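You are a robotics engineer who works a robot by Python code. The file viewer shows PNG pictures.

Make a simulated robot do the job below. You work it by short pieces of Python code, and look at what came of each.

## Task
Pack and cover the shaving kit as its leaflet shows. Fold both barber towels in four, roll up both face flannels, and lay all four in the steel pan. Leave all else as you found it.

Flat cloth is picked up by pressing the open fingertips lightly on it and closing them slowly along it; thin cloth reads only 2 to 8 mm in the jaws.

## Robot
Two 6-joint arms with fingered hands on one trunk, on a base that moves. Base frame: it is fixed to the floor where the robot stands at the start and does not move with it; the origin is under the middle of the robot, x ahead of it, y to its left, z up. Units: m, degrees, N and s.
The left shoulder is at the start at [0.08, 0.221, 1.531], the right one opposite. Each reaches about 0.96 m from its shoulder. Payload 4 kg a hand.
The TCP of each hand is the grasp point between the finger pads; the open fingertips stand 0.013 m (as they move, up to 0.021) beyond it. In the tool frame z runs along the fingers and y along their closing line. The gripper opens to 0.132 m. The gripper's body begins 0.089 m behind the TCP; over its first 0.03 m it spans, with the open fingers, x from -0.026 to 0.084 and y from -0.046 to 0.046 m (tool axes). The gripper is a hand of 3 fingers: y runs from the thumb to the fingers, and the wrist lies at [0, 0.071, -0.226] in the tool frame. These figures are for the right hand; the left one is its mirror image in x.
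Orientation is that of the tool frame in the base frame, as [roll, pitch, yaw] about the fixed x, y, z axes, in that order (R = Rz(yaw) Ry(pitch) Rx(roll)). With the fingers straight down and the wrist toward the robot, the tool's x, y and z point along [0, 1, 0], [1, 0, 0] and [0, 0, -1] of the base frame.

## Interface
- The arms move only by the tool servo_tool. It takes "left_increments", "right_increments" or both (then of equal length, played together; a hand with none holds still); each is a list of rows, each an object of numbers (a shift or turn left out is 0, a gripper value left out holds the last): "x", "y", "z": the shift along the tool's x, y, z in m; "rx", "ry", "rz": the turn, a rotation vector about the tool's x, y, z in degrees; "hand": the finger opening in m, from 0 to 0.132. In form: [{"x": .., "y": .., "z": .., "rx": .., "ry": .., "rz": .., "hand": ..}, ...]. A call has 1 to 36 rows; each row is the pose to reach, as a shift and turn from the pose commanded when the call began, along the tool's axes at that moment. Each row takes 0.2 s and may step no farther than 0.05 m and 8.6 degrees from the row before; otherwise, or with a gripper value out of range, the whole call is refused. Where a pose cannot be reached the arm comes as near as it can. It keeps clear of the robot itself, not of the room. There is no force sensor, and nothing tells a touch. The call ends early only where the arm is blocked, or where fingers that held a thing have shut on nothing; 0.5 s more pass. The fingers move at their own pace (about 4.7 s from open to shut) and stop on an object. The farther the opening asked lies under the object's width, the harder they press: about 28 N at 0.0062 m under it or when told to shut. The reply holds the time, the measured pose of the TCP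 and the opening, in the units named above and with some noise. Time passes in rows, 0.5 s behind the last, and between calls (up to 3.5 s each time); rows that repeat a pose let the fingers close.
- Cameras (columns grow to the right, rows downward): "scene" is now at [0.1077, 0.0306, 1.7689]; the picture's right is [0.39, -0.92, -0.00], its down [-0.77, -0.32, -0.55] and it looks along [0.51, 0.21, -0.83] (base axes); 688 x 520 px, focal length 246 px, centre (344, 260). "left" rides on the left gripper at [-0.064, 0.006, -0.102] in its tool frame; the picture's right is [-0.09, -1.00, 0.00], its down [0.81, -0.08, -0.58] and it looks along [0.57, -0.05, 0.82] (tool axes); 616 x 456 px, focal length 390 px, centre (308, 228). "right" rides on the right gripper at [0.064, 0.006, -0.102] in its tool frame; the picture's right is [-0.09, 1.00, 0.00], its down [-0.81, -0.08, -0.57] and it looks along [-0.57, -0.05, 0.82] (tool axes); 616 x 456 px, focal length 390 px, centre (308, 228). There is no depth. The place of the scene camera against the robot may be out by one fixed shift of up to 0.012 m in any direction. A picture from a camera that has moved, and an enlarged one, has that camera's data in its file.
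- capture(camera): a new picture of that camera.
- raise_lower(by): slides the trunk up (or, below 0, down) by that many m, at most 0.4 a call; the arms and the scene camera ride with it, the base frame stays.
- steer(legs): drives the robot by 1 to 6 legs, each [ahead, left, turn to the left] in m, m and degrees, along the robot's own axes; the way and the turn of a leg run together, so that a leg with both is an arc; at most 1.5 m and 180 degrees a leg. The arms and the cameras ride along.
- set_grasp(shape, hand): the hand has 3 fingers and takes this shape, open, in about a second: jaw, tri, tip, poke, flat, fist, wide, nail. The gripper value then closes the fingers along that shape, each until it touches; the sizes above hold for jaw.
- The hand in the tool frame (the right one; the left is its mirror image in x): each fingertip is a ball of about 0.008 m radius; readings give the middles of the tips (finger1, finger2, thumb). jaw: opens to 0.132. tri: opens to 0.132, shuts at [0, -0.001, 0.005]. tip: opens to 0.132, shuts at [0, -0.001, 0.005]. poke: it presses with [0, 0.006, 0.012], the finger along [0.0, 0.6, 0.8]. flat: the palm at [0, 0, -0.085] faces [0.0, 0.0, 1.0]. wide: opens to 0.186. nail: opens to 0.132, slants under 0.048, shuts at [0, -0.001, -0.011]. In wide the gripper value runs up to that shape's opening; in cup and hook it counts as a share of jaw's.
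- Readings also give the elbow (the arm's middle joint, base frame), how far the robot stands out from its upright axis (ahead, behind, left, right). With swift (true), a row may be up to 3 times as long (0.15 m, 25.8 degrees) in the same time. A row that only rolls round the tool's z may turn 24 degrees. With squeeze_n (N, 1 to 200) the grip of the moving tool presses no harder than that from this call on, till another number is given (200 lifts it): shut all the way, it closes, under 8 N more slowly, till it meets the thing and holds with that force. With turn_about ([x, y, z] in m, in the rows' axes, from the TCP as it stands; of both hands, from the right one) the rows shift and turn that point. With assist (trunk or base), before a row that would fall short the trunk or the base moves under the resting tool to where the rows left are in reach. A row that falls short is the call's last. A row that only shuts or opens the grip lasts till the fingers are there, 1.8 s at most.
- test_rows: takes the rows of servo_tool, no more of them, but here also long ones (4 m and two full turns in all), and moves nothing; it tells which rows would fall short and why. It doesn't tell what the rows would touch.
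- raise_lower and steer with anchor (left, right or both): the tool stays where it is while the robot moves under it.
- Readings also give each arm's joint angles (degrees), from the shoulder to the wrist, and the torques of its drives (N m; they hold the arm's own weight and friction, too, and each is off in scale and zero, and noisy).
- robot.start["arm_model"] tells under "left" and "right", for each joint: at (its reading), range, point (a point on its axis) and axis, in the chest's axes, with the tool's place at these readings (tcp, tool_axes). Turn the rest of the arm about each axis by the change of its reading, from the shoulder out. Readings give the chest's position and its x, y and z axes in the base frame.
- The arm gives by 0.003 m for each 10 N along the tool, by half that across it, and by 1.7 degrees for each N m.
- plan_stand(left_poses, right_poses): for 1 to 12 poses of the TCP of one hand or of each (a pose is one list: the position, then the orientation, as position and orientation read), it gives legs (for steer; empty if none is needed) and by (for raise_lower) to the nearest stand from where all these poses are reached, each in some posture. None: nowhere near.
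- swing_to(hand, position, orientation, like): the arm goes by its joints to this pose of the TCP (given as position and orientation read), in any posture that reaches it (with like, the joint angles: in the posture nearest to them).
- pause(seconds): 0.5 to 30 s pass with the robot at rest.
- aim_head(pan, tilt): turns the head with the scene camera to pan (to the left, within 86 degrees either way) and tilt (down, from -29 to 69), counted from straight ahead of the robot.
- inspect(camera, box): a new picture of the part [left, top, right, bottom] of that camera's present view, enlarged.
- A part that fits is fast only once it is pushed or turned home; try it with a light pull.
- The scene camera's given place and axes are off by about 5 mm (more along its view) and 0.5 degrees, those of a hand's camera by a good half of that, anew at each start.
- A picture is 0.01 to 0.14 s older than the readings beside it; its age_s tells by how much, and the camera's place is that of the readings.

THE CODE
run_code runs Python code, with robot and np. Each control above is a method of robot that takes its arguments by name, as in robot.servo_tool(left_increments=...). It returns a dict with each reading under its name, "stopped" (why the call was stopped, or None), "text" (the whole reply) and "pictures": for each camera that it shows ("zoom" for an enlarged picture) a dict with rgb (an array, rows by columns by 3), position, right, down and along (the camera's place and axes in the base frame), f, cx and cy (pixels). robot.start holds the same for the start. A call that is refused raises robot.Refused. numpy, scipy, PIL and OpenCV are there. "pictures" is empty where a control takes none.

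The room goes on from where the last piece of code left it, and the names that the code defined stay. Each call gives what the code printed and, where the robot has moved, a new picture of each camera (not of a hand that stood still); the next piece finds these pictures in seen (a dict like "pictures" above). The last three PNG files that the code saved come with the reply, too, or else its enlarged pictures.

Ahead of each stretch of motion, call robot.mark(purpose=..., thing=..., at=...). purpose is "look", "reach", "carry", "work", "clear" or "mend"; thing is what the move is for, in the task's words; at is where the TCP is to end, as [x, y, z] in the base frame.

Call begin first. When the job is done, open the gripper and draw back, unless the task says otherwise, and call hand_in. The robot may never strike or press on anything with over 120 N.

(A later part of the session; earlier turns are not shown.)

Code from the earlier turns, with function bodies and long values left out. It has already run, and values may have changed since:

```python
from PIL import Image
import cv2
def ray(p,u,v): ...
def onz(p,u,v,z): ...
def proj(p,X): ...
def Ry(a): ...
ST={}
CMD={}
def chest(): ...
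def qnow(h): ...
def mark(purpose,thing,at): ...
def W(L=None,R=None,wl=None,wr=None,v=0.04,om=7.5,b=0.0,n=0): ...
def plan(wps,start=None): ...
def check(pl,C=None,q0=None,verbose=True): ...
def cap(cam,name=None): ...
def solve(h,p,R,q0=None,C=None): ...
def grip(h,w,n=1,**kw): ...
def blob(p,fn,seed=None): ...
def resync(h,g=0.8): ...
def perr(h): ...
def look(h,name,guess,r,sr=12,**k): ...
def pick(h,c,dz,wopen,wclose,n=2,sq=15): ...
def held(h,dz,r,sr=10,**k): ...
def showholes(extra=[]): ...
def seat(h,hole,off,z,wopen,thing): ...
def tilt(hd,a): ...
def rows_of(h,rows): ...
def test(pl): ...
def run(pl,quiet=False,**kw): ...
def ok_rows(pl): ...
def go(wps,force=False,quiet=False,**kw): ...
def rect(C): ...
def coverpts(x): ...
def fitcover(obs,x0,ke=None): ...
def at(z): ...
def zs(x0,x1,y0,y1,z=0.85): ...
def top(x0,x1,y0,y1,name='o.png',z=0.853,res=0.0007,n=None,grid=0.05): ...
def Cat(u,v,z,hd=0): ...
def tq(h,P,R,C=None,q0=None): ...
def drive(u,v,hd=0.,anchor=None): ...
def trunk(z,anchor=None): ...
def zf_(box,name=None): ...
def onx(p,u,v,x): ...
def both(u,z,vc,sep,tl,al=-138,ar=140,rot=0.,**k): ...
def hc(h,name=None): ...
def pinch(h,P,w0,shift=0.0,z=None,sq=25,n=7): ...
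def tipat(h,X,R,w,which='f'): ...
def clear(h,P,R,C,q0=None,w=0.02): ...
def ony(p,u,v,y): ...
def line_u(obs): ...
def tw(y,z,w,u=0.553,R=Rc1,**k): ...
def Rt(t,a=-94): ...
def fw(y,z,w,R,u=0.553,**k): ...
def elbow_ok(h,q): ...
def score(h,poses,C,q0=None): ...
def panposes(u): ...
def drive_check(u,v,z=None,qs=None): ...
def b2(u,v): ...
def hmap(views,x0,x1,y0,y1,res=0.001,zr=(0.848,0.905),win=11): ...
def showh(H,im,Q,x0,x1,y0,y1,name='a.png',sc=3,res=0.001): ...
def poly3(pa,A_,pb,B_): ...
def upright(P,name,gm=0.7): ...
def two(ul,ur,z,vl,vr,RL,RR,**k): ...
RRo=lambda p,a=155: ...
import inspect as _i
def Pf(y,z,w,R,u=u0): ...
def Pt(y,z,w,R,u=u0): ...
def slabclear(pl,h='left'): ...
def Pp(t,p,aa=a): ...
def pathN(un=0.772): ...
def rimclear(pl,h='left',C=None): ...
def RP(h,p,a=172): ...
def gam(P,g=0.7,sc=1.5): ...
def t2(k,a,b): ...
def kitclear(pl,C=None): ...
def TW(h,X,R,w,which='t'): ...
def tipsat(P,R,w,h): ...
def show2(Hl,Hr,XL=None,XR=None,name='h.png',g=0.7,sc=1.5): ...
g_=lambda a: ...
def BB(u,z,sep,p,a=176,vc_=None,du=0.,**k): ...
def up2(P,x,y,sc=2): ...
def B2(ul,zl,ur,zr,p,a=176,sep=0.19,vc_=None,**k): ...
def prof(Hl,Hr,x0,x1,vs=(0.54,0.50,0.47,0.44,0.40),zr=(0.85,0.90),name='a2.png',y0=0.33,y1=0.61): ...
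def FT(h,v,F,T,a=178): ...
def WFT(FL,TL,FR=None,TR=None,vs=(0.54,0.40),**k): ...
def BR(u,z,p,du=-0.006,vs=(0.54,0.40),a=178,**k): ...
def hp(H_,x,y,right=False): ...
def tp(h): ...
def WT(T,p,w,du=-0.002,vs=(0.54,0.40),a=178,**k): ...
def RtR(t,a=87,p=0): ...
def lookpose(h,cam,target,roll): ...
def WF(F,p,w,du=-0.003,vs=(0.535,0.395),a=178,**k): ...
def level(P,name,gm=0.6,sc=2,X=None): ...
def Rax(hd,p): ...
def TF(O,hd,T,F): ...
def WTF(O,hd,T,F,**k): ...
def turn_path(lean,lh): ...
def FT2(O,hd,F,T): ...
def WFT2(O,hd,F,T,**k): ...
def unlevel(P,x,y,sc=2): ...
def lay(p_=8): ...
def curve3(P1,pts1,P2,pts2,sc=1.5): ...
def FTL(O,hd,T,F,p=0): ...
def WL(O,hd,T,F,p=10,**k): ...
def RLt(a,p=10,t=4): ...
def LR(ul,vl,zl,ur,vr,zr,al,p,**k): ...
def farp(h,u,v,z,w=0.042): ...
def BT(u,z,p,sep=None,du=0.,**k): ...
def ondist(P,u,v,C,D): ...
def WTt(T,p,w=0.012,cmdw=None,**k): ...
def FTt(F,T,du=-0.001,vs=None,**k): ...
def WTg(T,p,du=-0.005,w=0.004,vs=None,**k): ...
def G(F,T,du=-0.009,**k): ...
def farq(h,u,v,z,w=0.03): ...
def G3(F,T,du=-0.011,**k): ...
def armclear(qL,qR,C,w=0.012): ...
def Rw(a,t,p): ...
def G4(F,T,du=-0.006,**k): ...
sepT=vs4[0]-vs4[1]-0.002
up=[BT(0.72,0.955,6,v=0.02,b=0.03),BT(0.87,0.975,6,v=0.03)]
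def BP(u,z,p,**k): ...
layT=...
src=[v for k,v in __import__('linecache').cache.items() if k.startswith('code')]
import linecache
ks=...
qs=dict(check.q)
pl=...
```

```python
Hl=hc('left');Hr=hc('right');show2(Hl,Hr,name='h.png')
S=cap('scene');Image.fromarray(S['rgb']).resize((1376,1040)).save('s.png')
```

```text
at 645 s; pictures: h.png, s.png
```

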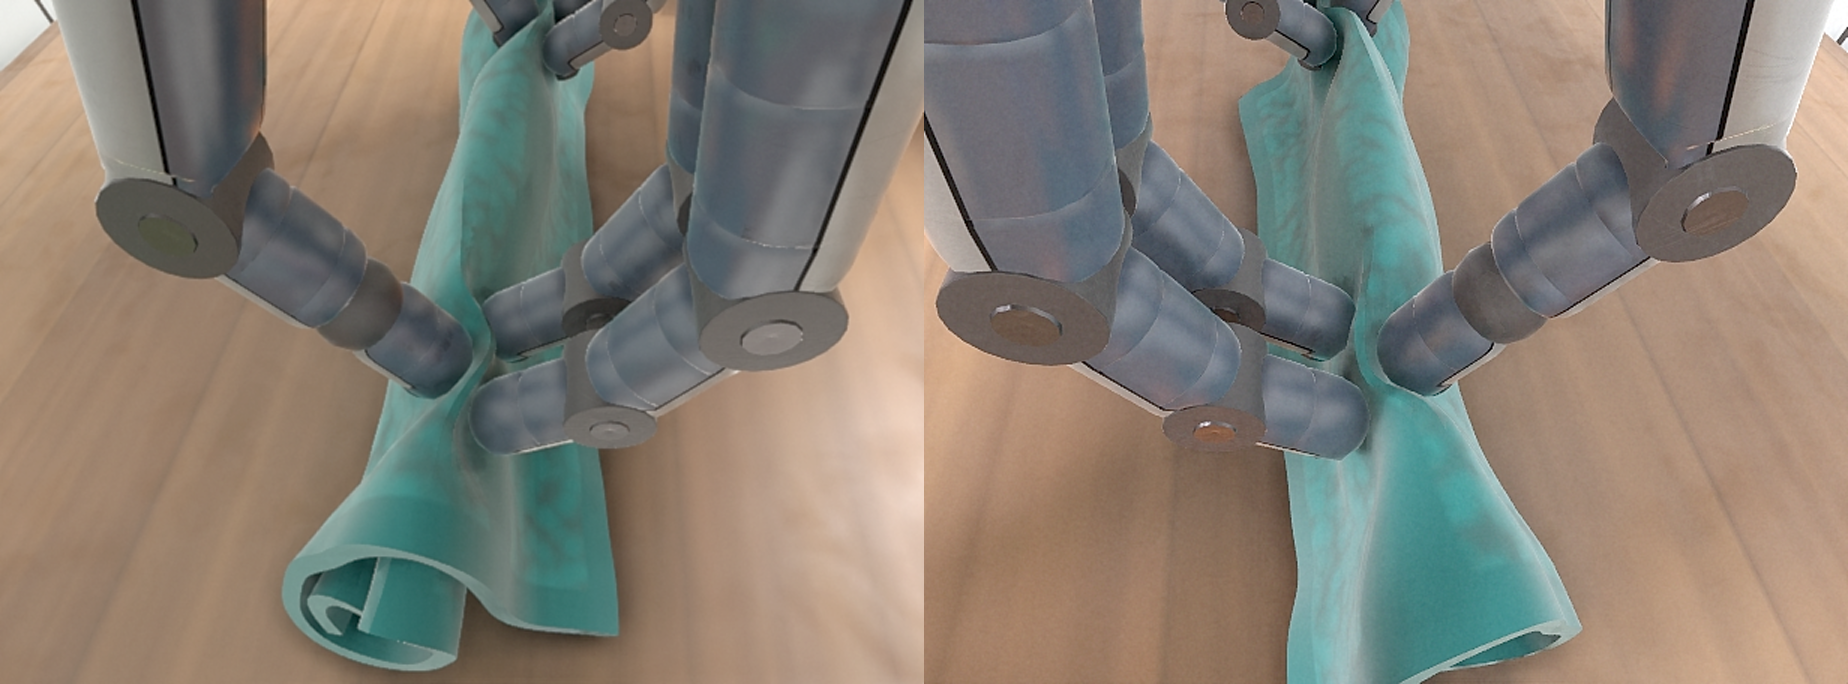

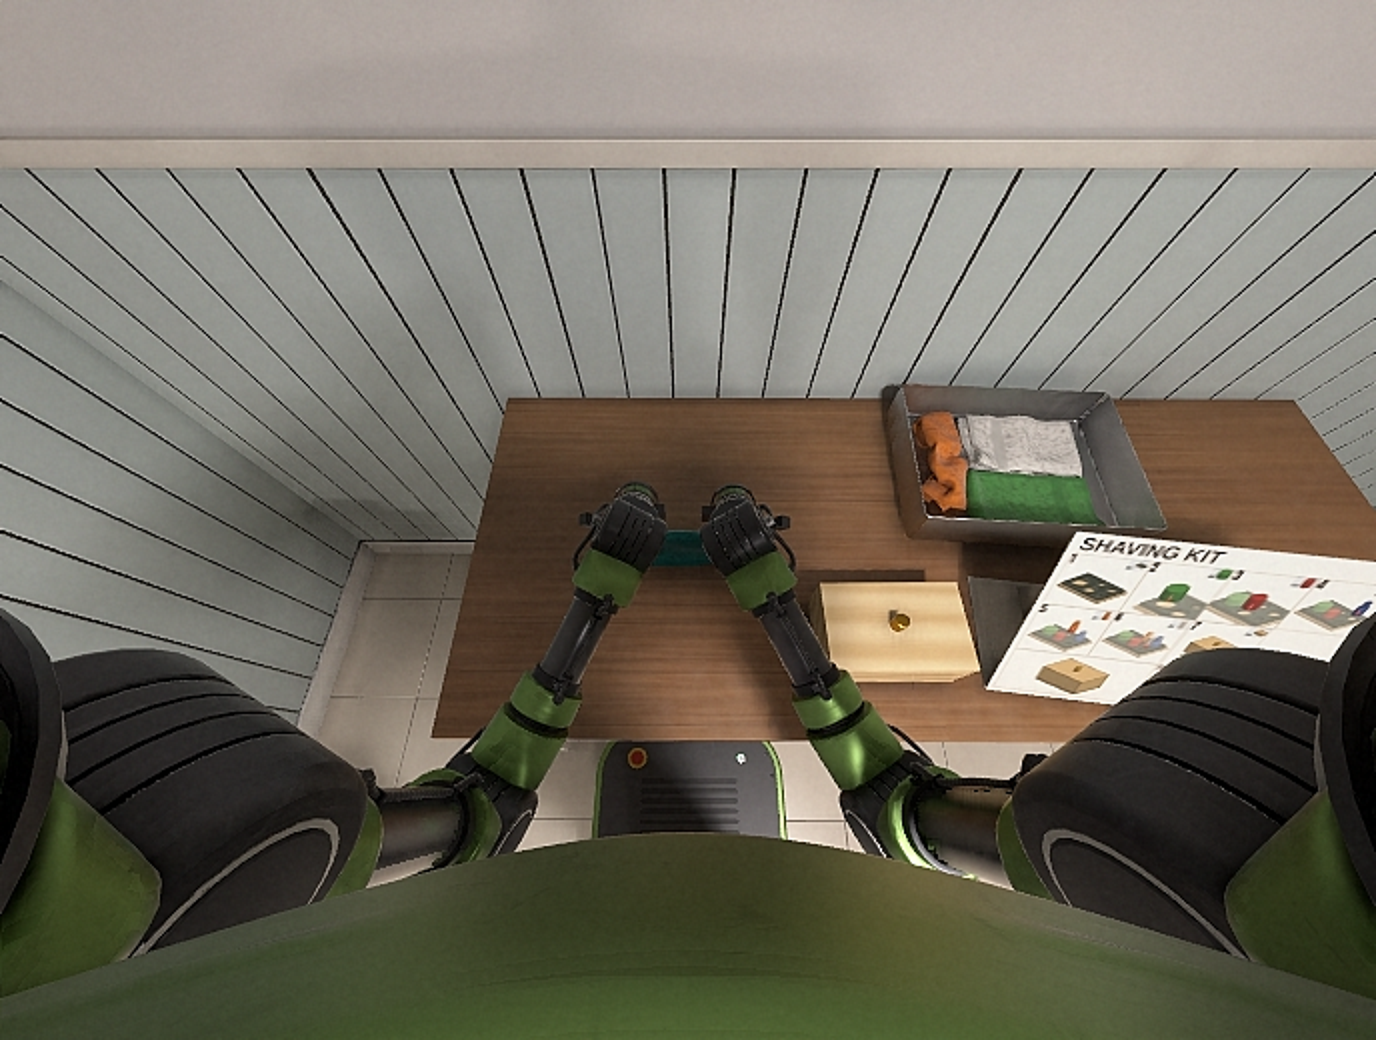

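```python
C3=Cat(0.222,-0.198,1.60,0.2)
st={'left':(np.array([0.874,-0.198+sepT/2,1.135]),RP('left',6,177)),'right':(np.array([0.874,-0.198-sepT/2,1.135]),RP('right',6,177))}
p=6
lay_=[BP(0.925,1.03,p,v=0.025,b=0.03),BP(0.945,0.962,p,v=0.016,b=0.008),BP(0.915,0.938,p,v=0.009,b=0.01),BP(0.885,0.915,p,v=0.009)]
pl=plan(lay_,start=st);ok=check(pl,C=C3,q0=qs);d=drive_check(0.222,-0.198,z=1.60,qs=qs);print(ok,d)
if ok and d>0.08:
    mark('carry','teal face flannel',[0.885,-0.198,0.915])
    go(up);trunk(1.60);drive(0.222,-0.198)
    print(tp('left'),tp('right'),ST.get('left_opening'),ST.get('right_opening'))
    Hl=hc('left');Hr=hc('right');show2(Hl,Hr,name='h.png')
```

```text
left rows 18 ikerr 0.0001@8 qmin [ -18   22   31  -31  -63 -158] qmax [ -16   38   84  -16  -28 -138] dq 9.0 leaf 0.057 tab 0.133
right rows 18 ikerr 0.0001@8 qmin [ -17   22   32  -30  -63 -158] qmax [ -15   38   85  -16  -28 -138] dq 8.0 leaf 0.066 tab 0.133
arm-arm 0.024
True 0.1163988406481595
left rows 8 ikerr 0.0000@7 qmin [ -26   -5   90  -22  -72 -160] qmax [ -17   21  115  -15  -67 -151] dq 6.0 leaf 0.508 tab 0.147
right rows 8 ikerr 0.0000@7 qmin [ -28   -5   89  -24  -72 -158] qmax [ -18   22  114  -16  -68 -148] dq 6.0 leaf 0.275 tab 0.147
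arm-arm 0.024
left p [0.8712 0.5378 0.9741] err mm [ 1.2 -0.2 -0.9] deg 0.3 w 0.0097 q [ -17   21   91  -15  -68 -160]
right p [0.8711 0.3976 0.9744] err mm [ 1.1  0.6 -0.6] deg 0.1 w 0.0125 q [ -19   21   90  -16  -68 -158]
chest [ 0.2185 -0.1925  1.5873] heading -0.4
(array([0.8621, 1.1168]), array([0.8783, 1.1212])) (array([0.8587, 1.1166]), array([0.8774, 1.121 ])) None None
at 654 s; pictures: scene, right, left, h.png
```

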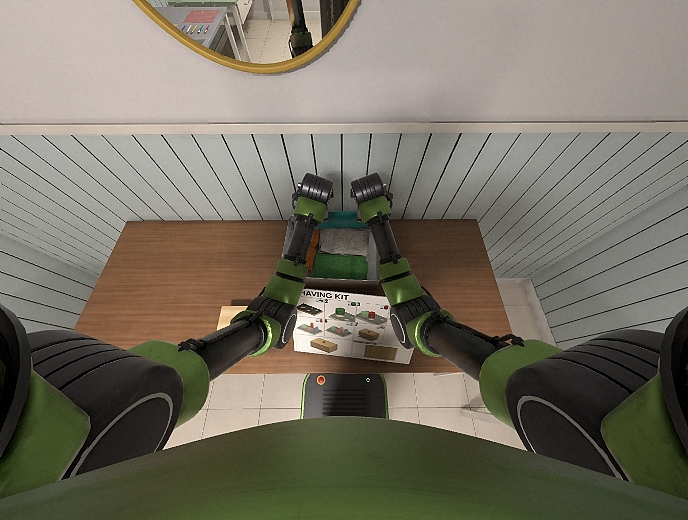

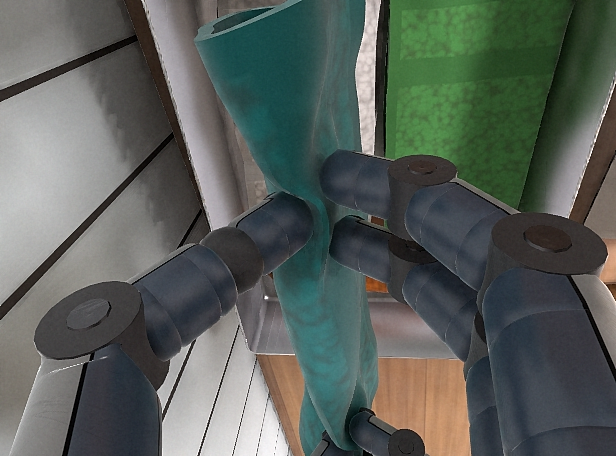

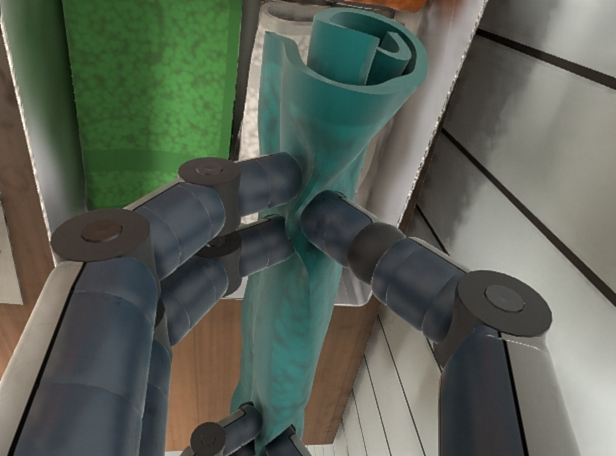

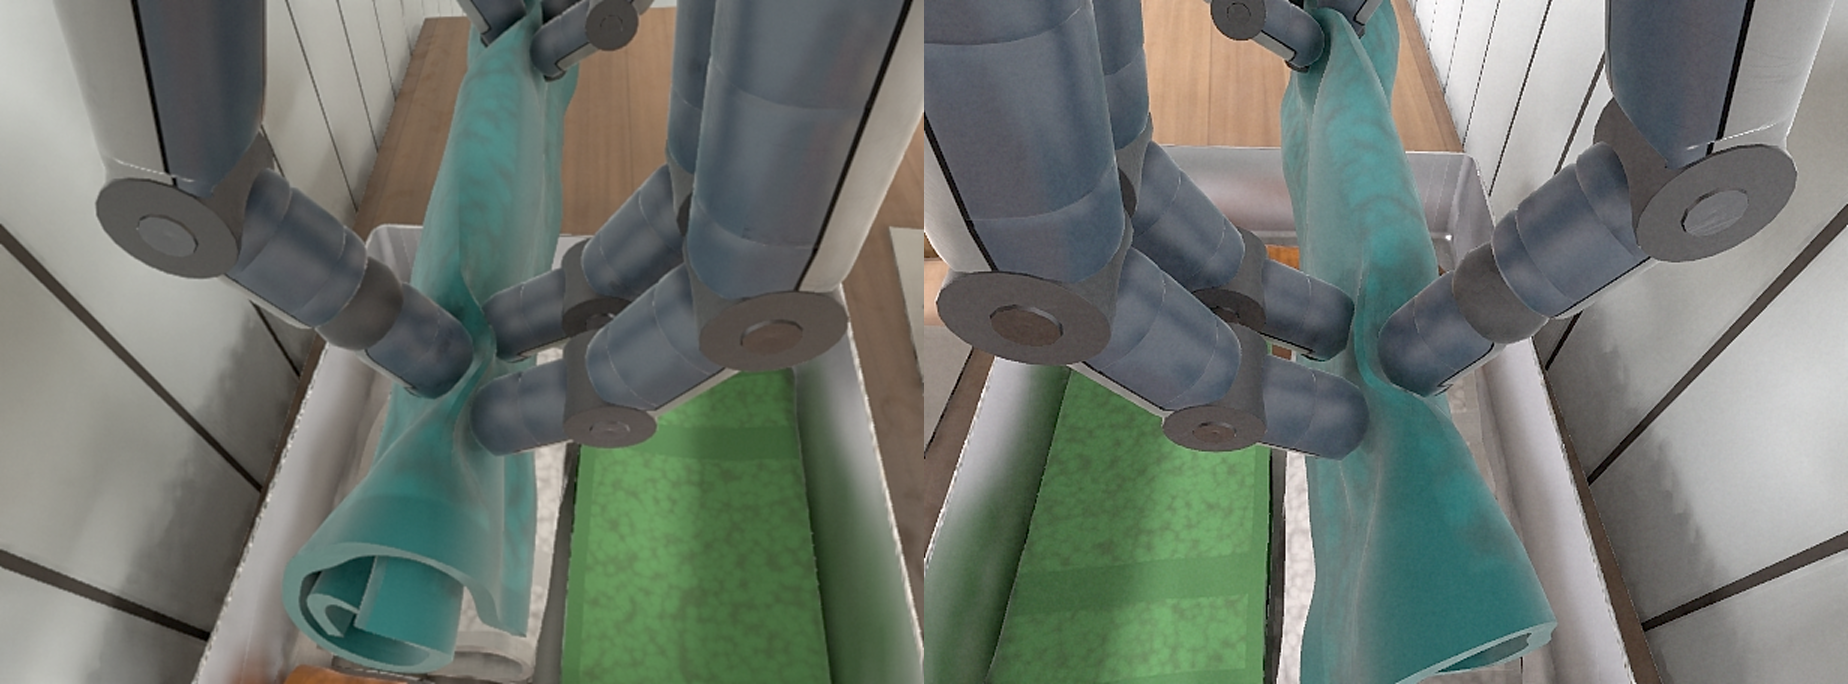

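```python
Z=zf_([280,190,410,288]);
K=np.array([[1.006,0.043,0.94],[0.985,-0.352,0.94],[0.692,-0.335,0.94],[0.712,0.061,0.94],[0.599,-0.028,1.113],[0.553,-0.446,1.113]])
a=cv2.resize((255*(np.asarray(Z['rgb'])/255.)**0.7).astype(np.uint8),None,fx=2,fy=2,interpolation=cv2.INTER_CUBIC)
for uv in proj(Z,K): cv2.circle(a,(int(uv[0]*2),int(uv[1]*2)),5,(255,0,0),-1)
Image.fromarray(a).save('z.png')
show2(Hl,Hr,K[:4],K[:4],name='h.png')
print(ST.keys()); print(CMD)
```

```text
dict_keys(['stopped', 'text', 'clock', 'left_position', 'left_orientation', 'left_gripper_width', 'left_shape', 'left_fingertips', 'left_joint angles', 'left_joint torques', 'left_elbow', 'right_position', 'right_orientation', 'right_gripper_width', 'right_shape', 'right_fingertips', 'right_joint angles', 'right_joint torques', 'right_elbow', 'trunk travel left (down, up)', 'robot x, y, heading', 'stands out', 'chest position', 'chest axes', 'head pan, tilt', 'arm_model', "left joints allow a turn about the tool's z of", "right joints allow a turn about the tool's z of", 'right hand out of reach, approached as far as the arm can', 'stopped in row 23 (left hand)'])
{'left': (array([ 0.8702, -0.1219,  1.1214]), array([[ 0.0436, -0.9937,  0.103 ],
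       [-0.999 , -0.0441, -0.0025],
       [ 0.007 , -0.1028, -0.9947]])), 'right': (array([ 0.8687, -0.2617,  1.1219]), array([[-0.0628, -0.9925,  0.1048],
       [-0.998 ,  0.0632,  0.0004],
       [-0.007 , -0.1045, -0.9945]]))}
at 654 s; pictures: z.png, h.png
```

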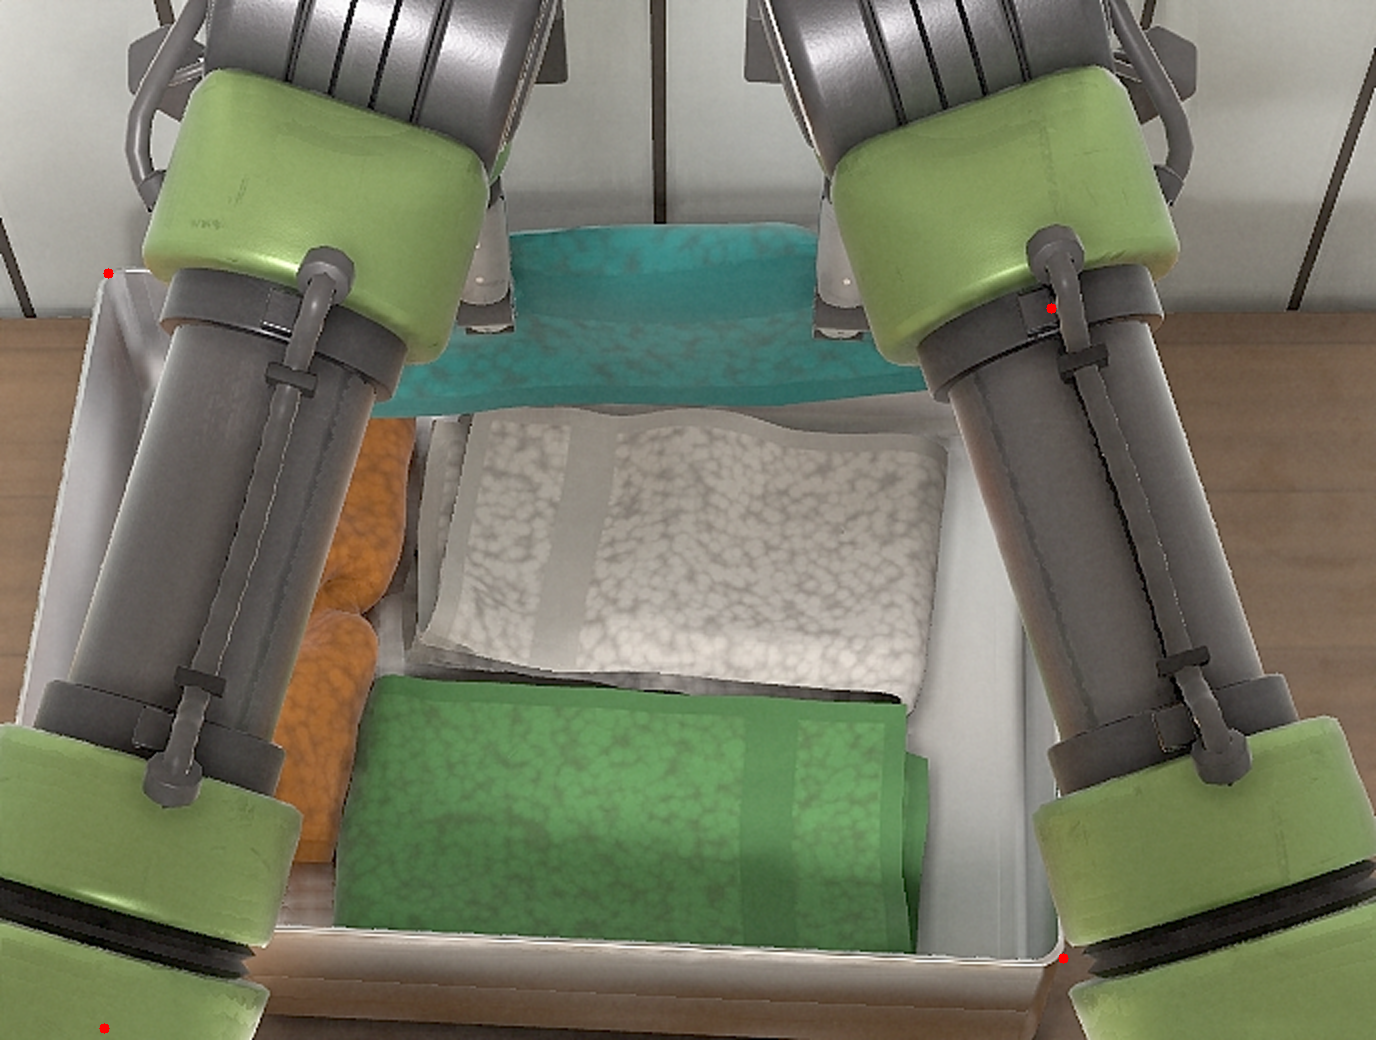

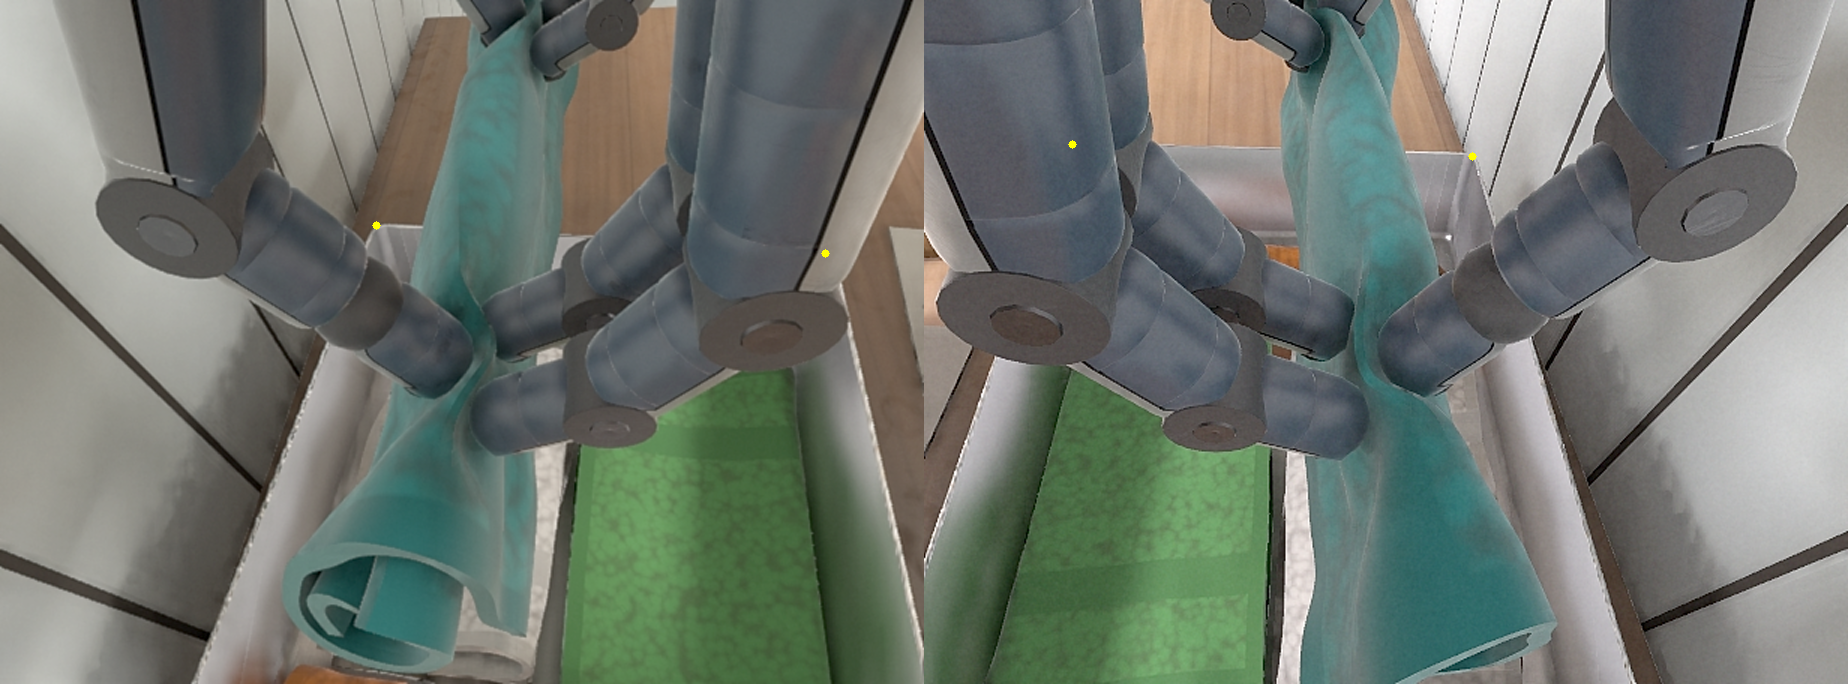

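```python
pts=[(525,635),(500,625),(478,580),(450,560),(380,548),(310,555),(285,595),(310,645),(380,668),(440,665),(458,650),(370,565),(365,625),(315,600)]
for vv in (-0.075,-0.068):
    print(vv,[tuple((ony(Hl,(924-x)/1.5,(684-y)/1.5,vv)-CMD['left'][0])[[0,2]].round(3)) for x,y in pts])
def onx(p,u,v,x):
    o,d=ray(p,u,v);return o+d*(x-o[0])/d[0]
for x in (0.865,0.875,0.885): print(x,onx(Z,700/2,400/2,x).round(3),onx(Z,400/2,415/2,x).round(3),onx(Z,900/2,390/2,x).round(3))
for z in (1.05,1.06,1.07): print(z,[onz(Hl,(924-x)/1.5,(684-y)/1.5,z).round(3) for x,y in[(525,635),(535,500),(558,230),(575,80)]],[onz(Hr,(1848-x)/1.5,(684-y)/1.5,z).round(3) for x,y in[(1302,680),(1310,500),(1293,250),(1283,100)]])
print(ST['left_gripper_width'],ST['right_gripper_width'])
```

```text
-0.075 [(np.float64(-0.015), np.float64(-0.029)), (np.float64(-0.01), np.float64(-0.021)), (np.float64(-0.008), np.float64(0.012)), (np.float64(-0.005), np.float64(0.021)), (np.float64(0.004), np.float64(0.023)), (np.float64(0.017), np.float64(0.015)), (np.float64(0.033), np.float64(-0.019)), (np.float64(0.054), np.float64(-0.097)), (np.float64(0.04), np.float64(-0.137)), (np.float64(0.013), np.float64(-0.101)), (np.float64(0.003), np.float64(-0.063)), (np.float64(0.008), np.float64(0.013)), (np.float64(0.023), np.float64(-0.043)), (np.float64(0.027), np.float64(-0.02))]
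-0.068 [(np.float64(-0.016), np.float64(0.015)), (np.float64(-0.013), np.float64(0.02)), (np.float64(-0.012), np.float64(0.042)), (np.float64(-0.01), np.float64(0.048)), (np.float64(-0.004), np.float64(0.05)), (np.float64(0.005), np.float64(0.044)), (np.float64(0.016), np.float64(0.022)), (np.float64(0.03), np.float64(-0.03)), (np.float64(0.02), np.float64(-0.057)), (np.float64(0.002), np.float64(-0.033)), (np.float64(-0.004), np.float64(-0.008)), (np.float64(-0.001), np.float64(0.043)), (np.float64(0.009), np.float64(0.006)), (np.float64(0.012), np.float64(0.021))]
0.865 [ 0.865 -0.204  1.046] [ 0.865 -0.095  1.038] [ 0.865 -0.275  1.052]
0.875 [ 0.875 -0.204  1.032] [ 0.875 -0.093  1.024] [ 0.875 -0.277  1.038]
0.885 [ 0.885 -0.204  1.018] [ 0.885 -0.091  1.009] [ 0.885 -0.278  1.024]
1.05 [array([ 0.857, -0.082,  1.05 ]), array([ 0.857, -0.119,  1.05 ]), array([ 0.854, -0.236,  1.05 ]), array([ 0.85 , -0.348,  1.05 ])] [array([ 0.849, -0.307,  1.05 ]), array([ 0.854, -0.262,  1.05 ]), array([ 0.856, -0.161,  1.05 ]), array([ 0.858, -0.059,  1.05 ])]
1.06 [array([ 0.857, -0.08 ,  1.06 ]), array([ 0.856, -0.115,  1.06 ]), array([ 0.854, -0.225,  1.06 ]), array([ 0.85 , -0.331,  1.06 ])] [array([ 0.849, -0.309,  1.06 ]), array([ 0.854, -0.266,  1.06 ]), array([ 0.856, -0.171,  1.06 ]), array([ 0.857, -0.075,  1.06 ])]
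1.07 [array([ 0.856, -0.079,  1.07 ]), array([ 0.856, -0.112,  1.07 ]), array([ 0.854, -0.215,  1.07 ]), array([ 0.85 , -0.314,  1.07 ])] [array([ 0.849, -0.31 ,  1.07 ]), array([ 0.854, -0.27 ,  1.07 ]), array([ 0.855, -0.181,  1.07 ]), array([ 0.857, -0.091,  1.07 ])]
0.0097 0.0125
at 654 s; pictures: none, as the robot has not moved
```

```python
def BP(u,z,p,du=0.003,**k): return W(L=([u+du,-0.198+sepT/2,z],RP('left',p,177)),R=([u-du,-0.198-sepT/2,z],RP('right',p,177)),**k)
layT=[BP(0.925,1.02,6,v=0.025,b=0.03),BP(0.936,0.952,6,v=0.016,b=0.006),BP(0.905,0.938,6,v=0.009,b=0.01),BP(0.868,0.914,6,v=0.009)]
pl=plan(layT);ok=check(pl);print(min(rimclear(pl,h='right')),min(rimclear(pl,h='left')))
for p in (2,4):
    l2=[BP(0.925,1.02,6,v=0.025,b=0.03),BP(0.936,0.952,6,v=0.016,b=0.006),BP(0.905,0.938,(6+p)/2,v=0.009,b=0.01),BP(0.868,0.914,p,v=0.009)]
    check(plan(l2))
print(ST['left_elbow'],ST['right_elbow'],qnow('left'),qnow('right'))
```

```text
left rows 18 ikerr 0.0002@10 qmin [ -18   22   36  -28  -63 -159] qmax [ -16   37   84  -16  -31 -141] dq 7.0 leaf 0.037 tab 0.132
right rows 18 ikerr 0.0002@10 qmin [ -18   23   38  -26  -64 -157] qmax [ -16   35   84  -16  -32 -143] dq 7.0 leaf 0.040 tab 0.132
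arm-arm 0.023
(0.042, 9) (0.044, 9)
left rows 18 ikerr 0.0001@10 qmin [ -17   22   36  -27  -63 -159] qmax [ -16   37   84  -16  -31 -143] dq 7.0 leaf 0.048 tab 0.133
right rows 18 ikerr 0.0001@10 qmin [ -18   23   38  -25  -64 -157] qmax [ -16   35   84  -16  -32 -145] dq 7.0 leaf 0.053 tab 0.133
arm-arm 0.023
left rows 18 ikerr 0.0001@10 qmin [ -18   22   36  -27  -63 -159] qmax [ -16   37   84  -16  -31 -143] dq 7.0 leaf 0.042 tab 0.133
right rows 18 ikerr 0.0001@10 qmin [ -18   23   38  -25  -64 -157] qmax [ -16   35   84  -16  -32 -145] dq 7.0 leaf 0.046 tab 0.133
arm-arm 0.023
[0.455, 0.047, 1.25] [0.507, -0.286, 1.252] [ -17.2   20.8   90.7  -15.3  -67.9 -159.6] [ -18.6   21.3   90.   -16.4  -68.  -158. ]
at 654 s; pictures: none, as the robot has not moved
```

```python
c0=chest()
for dz in (0.015,0.025):
  for p0,p1 in ((6,2),(8,3)):
    C3=(c0[0]+[0,0,dz],c0[1]);st={h:(CMD[h][0]+[0,0,dz],CMD[h][1]) for h in CMD}
    l2=[BP(0.925,1.02,p0,v=0.025,b=0.03),BP(0.936,0.952,p0,v=0.016,b=0.006),BP(0.905,0.938,(p0+p1)/2,v=0.009,b=0.01),BP(0.868,0.914,p1,v=0.009)]
    print(dz,p0,p1);check(plan(l2,start=st),C=C3)
print(ST['trunk travel left (down, up)'])
```

```text
0.015 6 2
left rows 19 ikerr 0.0002@10 qmin [ -17   22   26  -33  -64 -159] qmax [ -16   41   85  -16  -25 -136] dq 9.0 leaf 0.062 tab 0.133
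right rows 19 ikerr 0.0002@9 qmin [ -18   22   30  -29  -64 -157] qmax [ -16   38   84  -16  -27 -140] dq 8.0 leaf 0.066 tab 0.133
arm-arm 0.023
0.015 8 3
left rows 19 ikerr 0.0002@11 qmin [ -17   22   30  -34  -63 -158] qmax [ -16   38   85  -16  -26 -135] dq 8.0 leaf 0.058 tab 0.133
right rows 19 ikerr 0.0001@11 qmin [ -18   22   33  -31  -63 -157] qmax [ -16   36   85  -17  -26 -139] dq 7.0 leaf 0.062 tab 0.133
arm-arm 0.023
0.025 6 2
left rows 19 ikerr 0.0004@9 qmin [ -17   22   12  -44  -63 -159] qmax [ -16   47   85  -16  -19 -124] dq 19.0 leaf 0.070 tab 0.133
right rows 19 ikerr 0.0001@13 qmin [ -18   22   23  -34  -64 -157] qmax [ -16   41   84  -16  -23 -135] dq 11.0 leaf 0.075 tab 0.133
arm-arm 0.023
0.025 8 3
left rows 19 ikerr 0.0001@13 qmin [ -17   22   23  -40  -63 -158] qmax [ -16   41   85  -16  -22 -129] dq 12.0 leaf 0.066 tab 0.133
right rows 19 ikerr 0.0002@12 qmin [ -18   22   28  -35  -63 -157] qmax [ -16   38   85  -17  -24 -134] dq 10.0 leaf 0.071 tab 0.133
arm-arm 0.023
[-0.84, 0.0]
at 654 s; pictures: none, as the robot has not moved
```

```python
layT=[BP(0.925,1.02,5,v=0.025,b=0.03),BP(0.938,0.952,5,v=0.016,b=0.006),BP(0.908,0.938,3,v=0.009,b=0.01),BP(0.872,0.915,1,v=0.009)]
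go(layT)
Hl=hc('left');Hr=hc('right');show2(Hl,Hr,name='h.png');print(chest()[0],ST['left_gripper_width'],ST['right_gripper_width'])
Z=zf_([280,190,410,288]);Image.fromarray(cv2.resize((255*(np.asarray(Z['rgb'])/255.)**0.7).astype(np.uint8),None,fx=2,fy=2,interpolation=cv2.INTER_CUBIC)).save('z.png')
```

```text
left rows 18 ikerr 0.0001@9 qmin [ -17   22   33  -27  -64 -159] qmax [ -16   38   84  -16  -31 -143] dq 8.0 leaf 0.055 tab 0.134
right rows 18 ikerr 0.0001@9 qmin [ -18   23   36  -24  -64 -157] qmax [ -16   37   84  -16  -31 -145] dq 7.0 leaf 0.060 tab 0.134
arm-arm 0.023
left p [ 0.8741 -0.129   0.9153] err mm [-0.9 -1.5  0.3] deg 0.3 w 0.0097 q [ -17   27   47  -23  -37 -145]
right p [ 0.8693 -0.2695  0.9148] err mm [ 0.3 -1.  -0.2] deg 0.2 w 0.0125 q [ -17   26   48  -22  -37 -147]
[ 0.2187 -0.1944  1.5873] 0.0097 0.0125
at 660 s; pictures: scene, right, left, h.png, z.png
```

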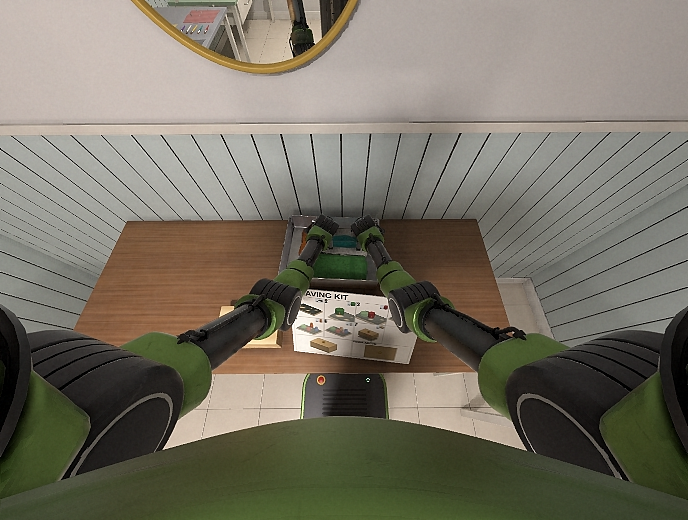

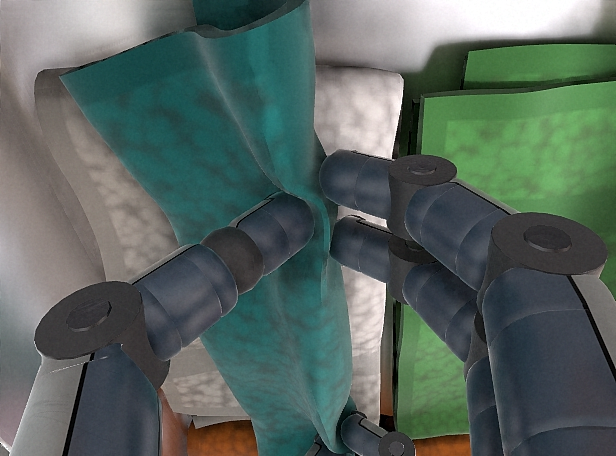

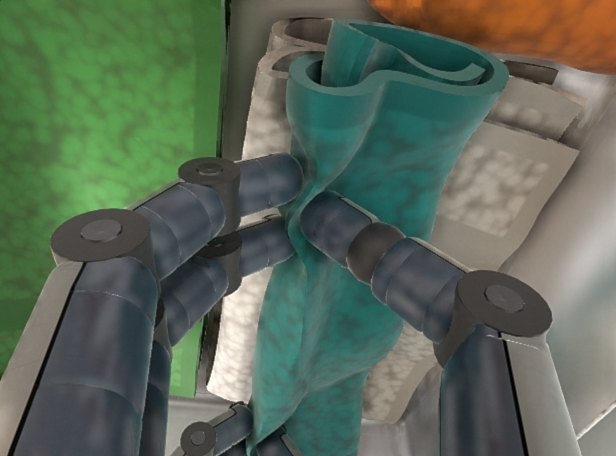

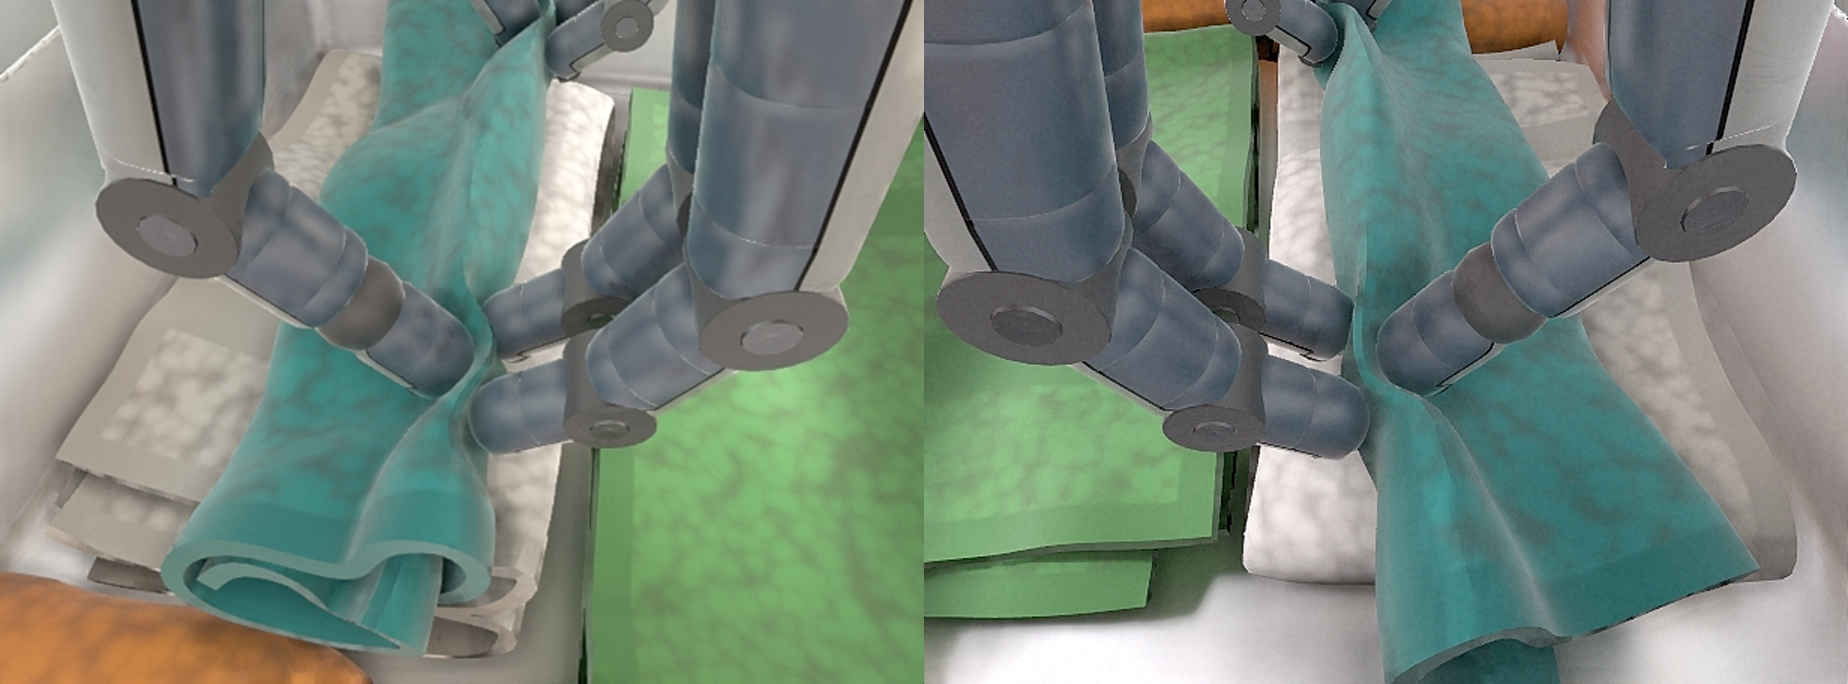

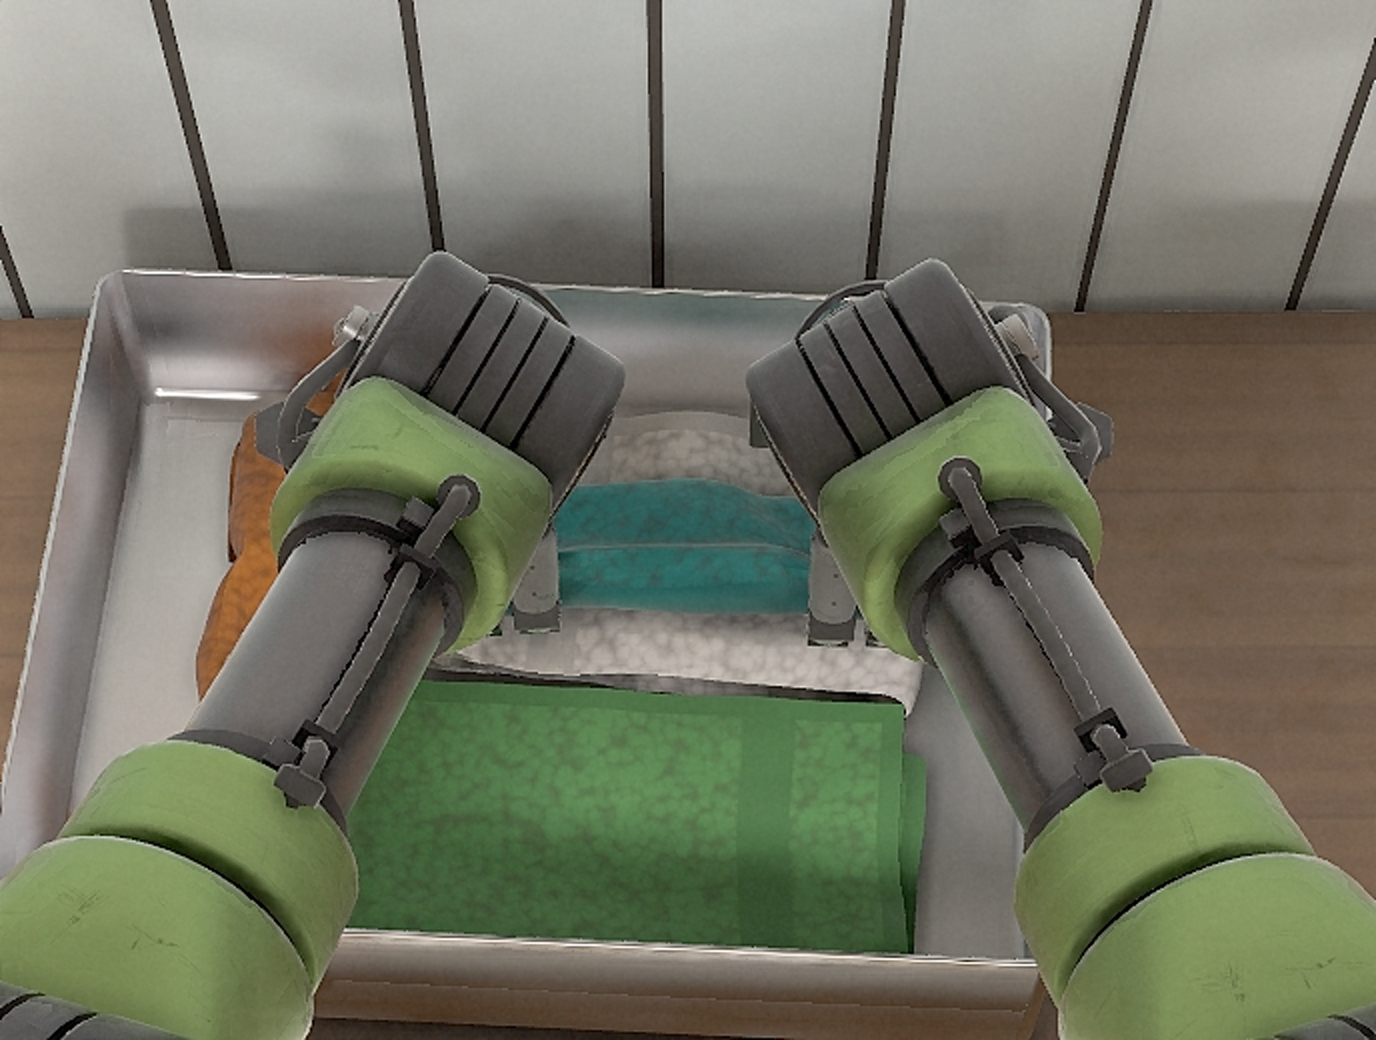

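```python
mark('clear','teal face flannel',[0.865,-0.198,1.01])
rel=[BP(0.865,0.917,1,wl=0.026,wr=0.028,n=4,b=0.001),BP(0.864,0.95,1,wl=0.032,wr=0.032,v=0.009,b=0.01),BP(0.875,1.01,3,wl=0.035,wr=0.035,v=0.02)]
go(rel)
Hl=hc('left');Hr=hc('right');show2(Hl,Hr,name='h.png')
Z=zf_([280,190,410,288]);Image.fromarray(cv2.resize((255*(np.asarray(Z['rgb'])/255.)**0.7).astype(np.uint8),None,fx=2,fy=2,interpolation=cv2.INTER_CUBIC)).save('z.png')
```

```text
left rows 11 ikerr 0.0001@0 qmin [ -17   23   45  -23  -52 -154] qmax [ -17   28   69  -17  -36 -146] dq 4.0 leaf 0.050 tab 0.135
right rows 11 ikerr 0.0000@0 qmin [ -17   22   47  -22  -53 -155] qmax [ -17   27   71  -17  -37 -147] dq 4.0 leaf 0.054 tab 0.135
arm-arm 0.024
left p [ 0.8777 -0.1289  1.0107] err mm [-0.3 -1.4  0.7] deg 0.3 w 0.0338 q [ -17   22   70  -18  -53 -154]
right p [ 0.8721 -0.2693  1.0098] err mm [ 0.1 -0.8 -0.2] deg 0.2 w 0.0343 q [ -17   22   72  -17  -53 -155]
at 663 s; pictures: scene, right, left, h.png, z.png
```

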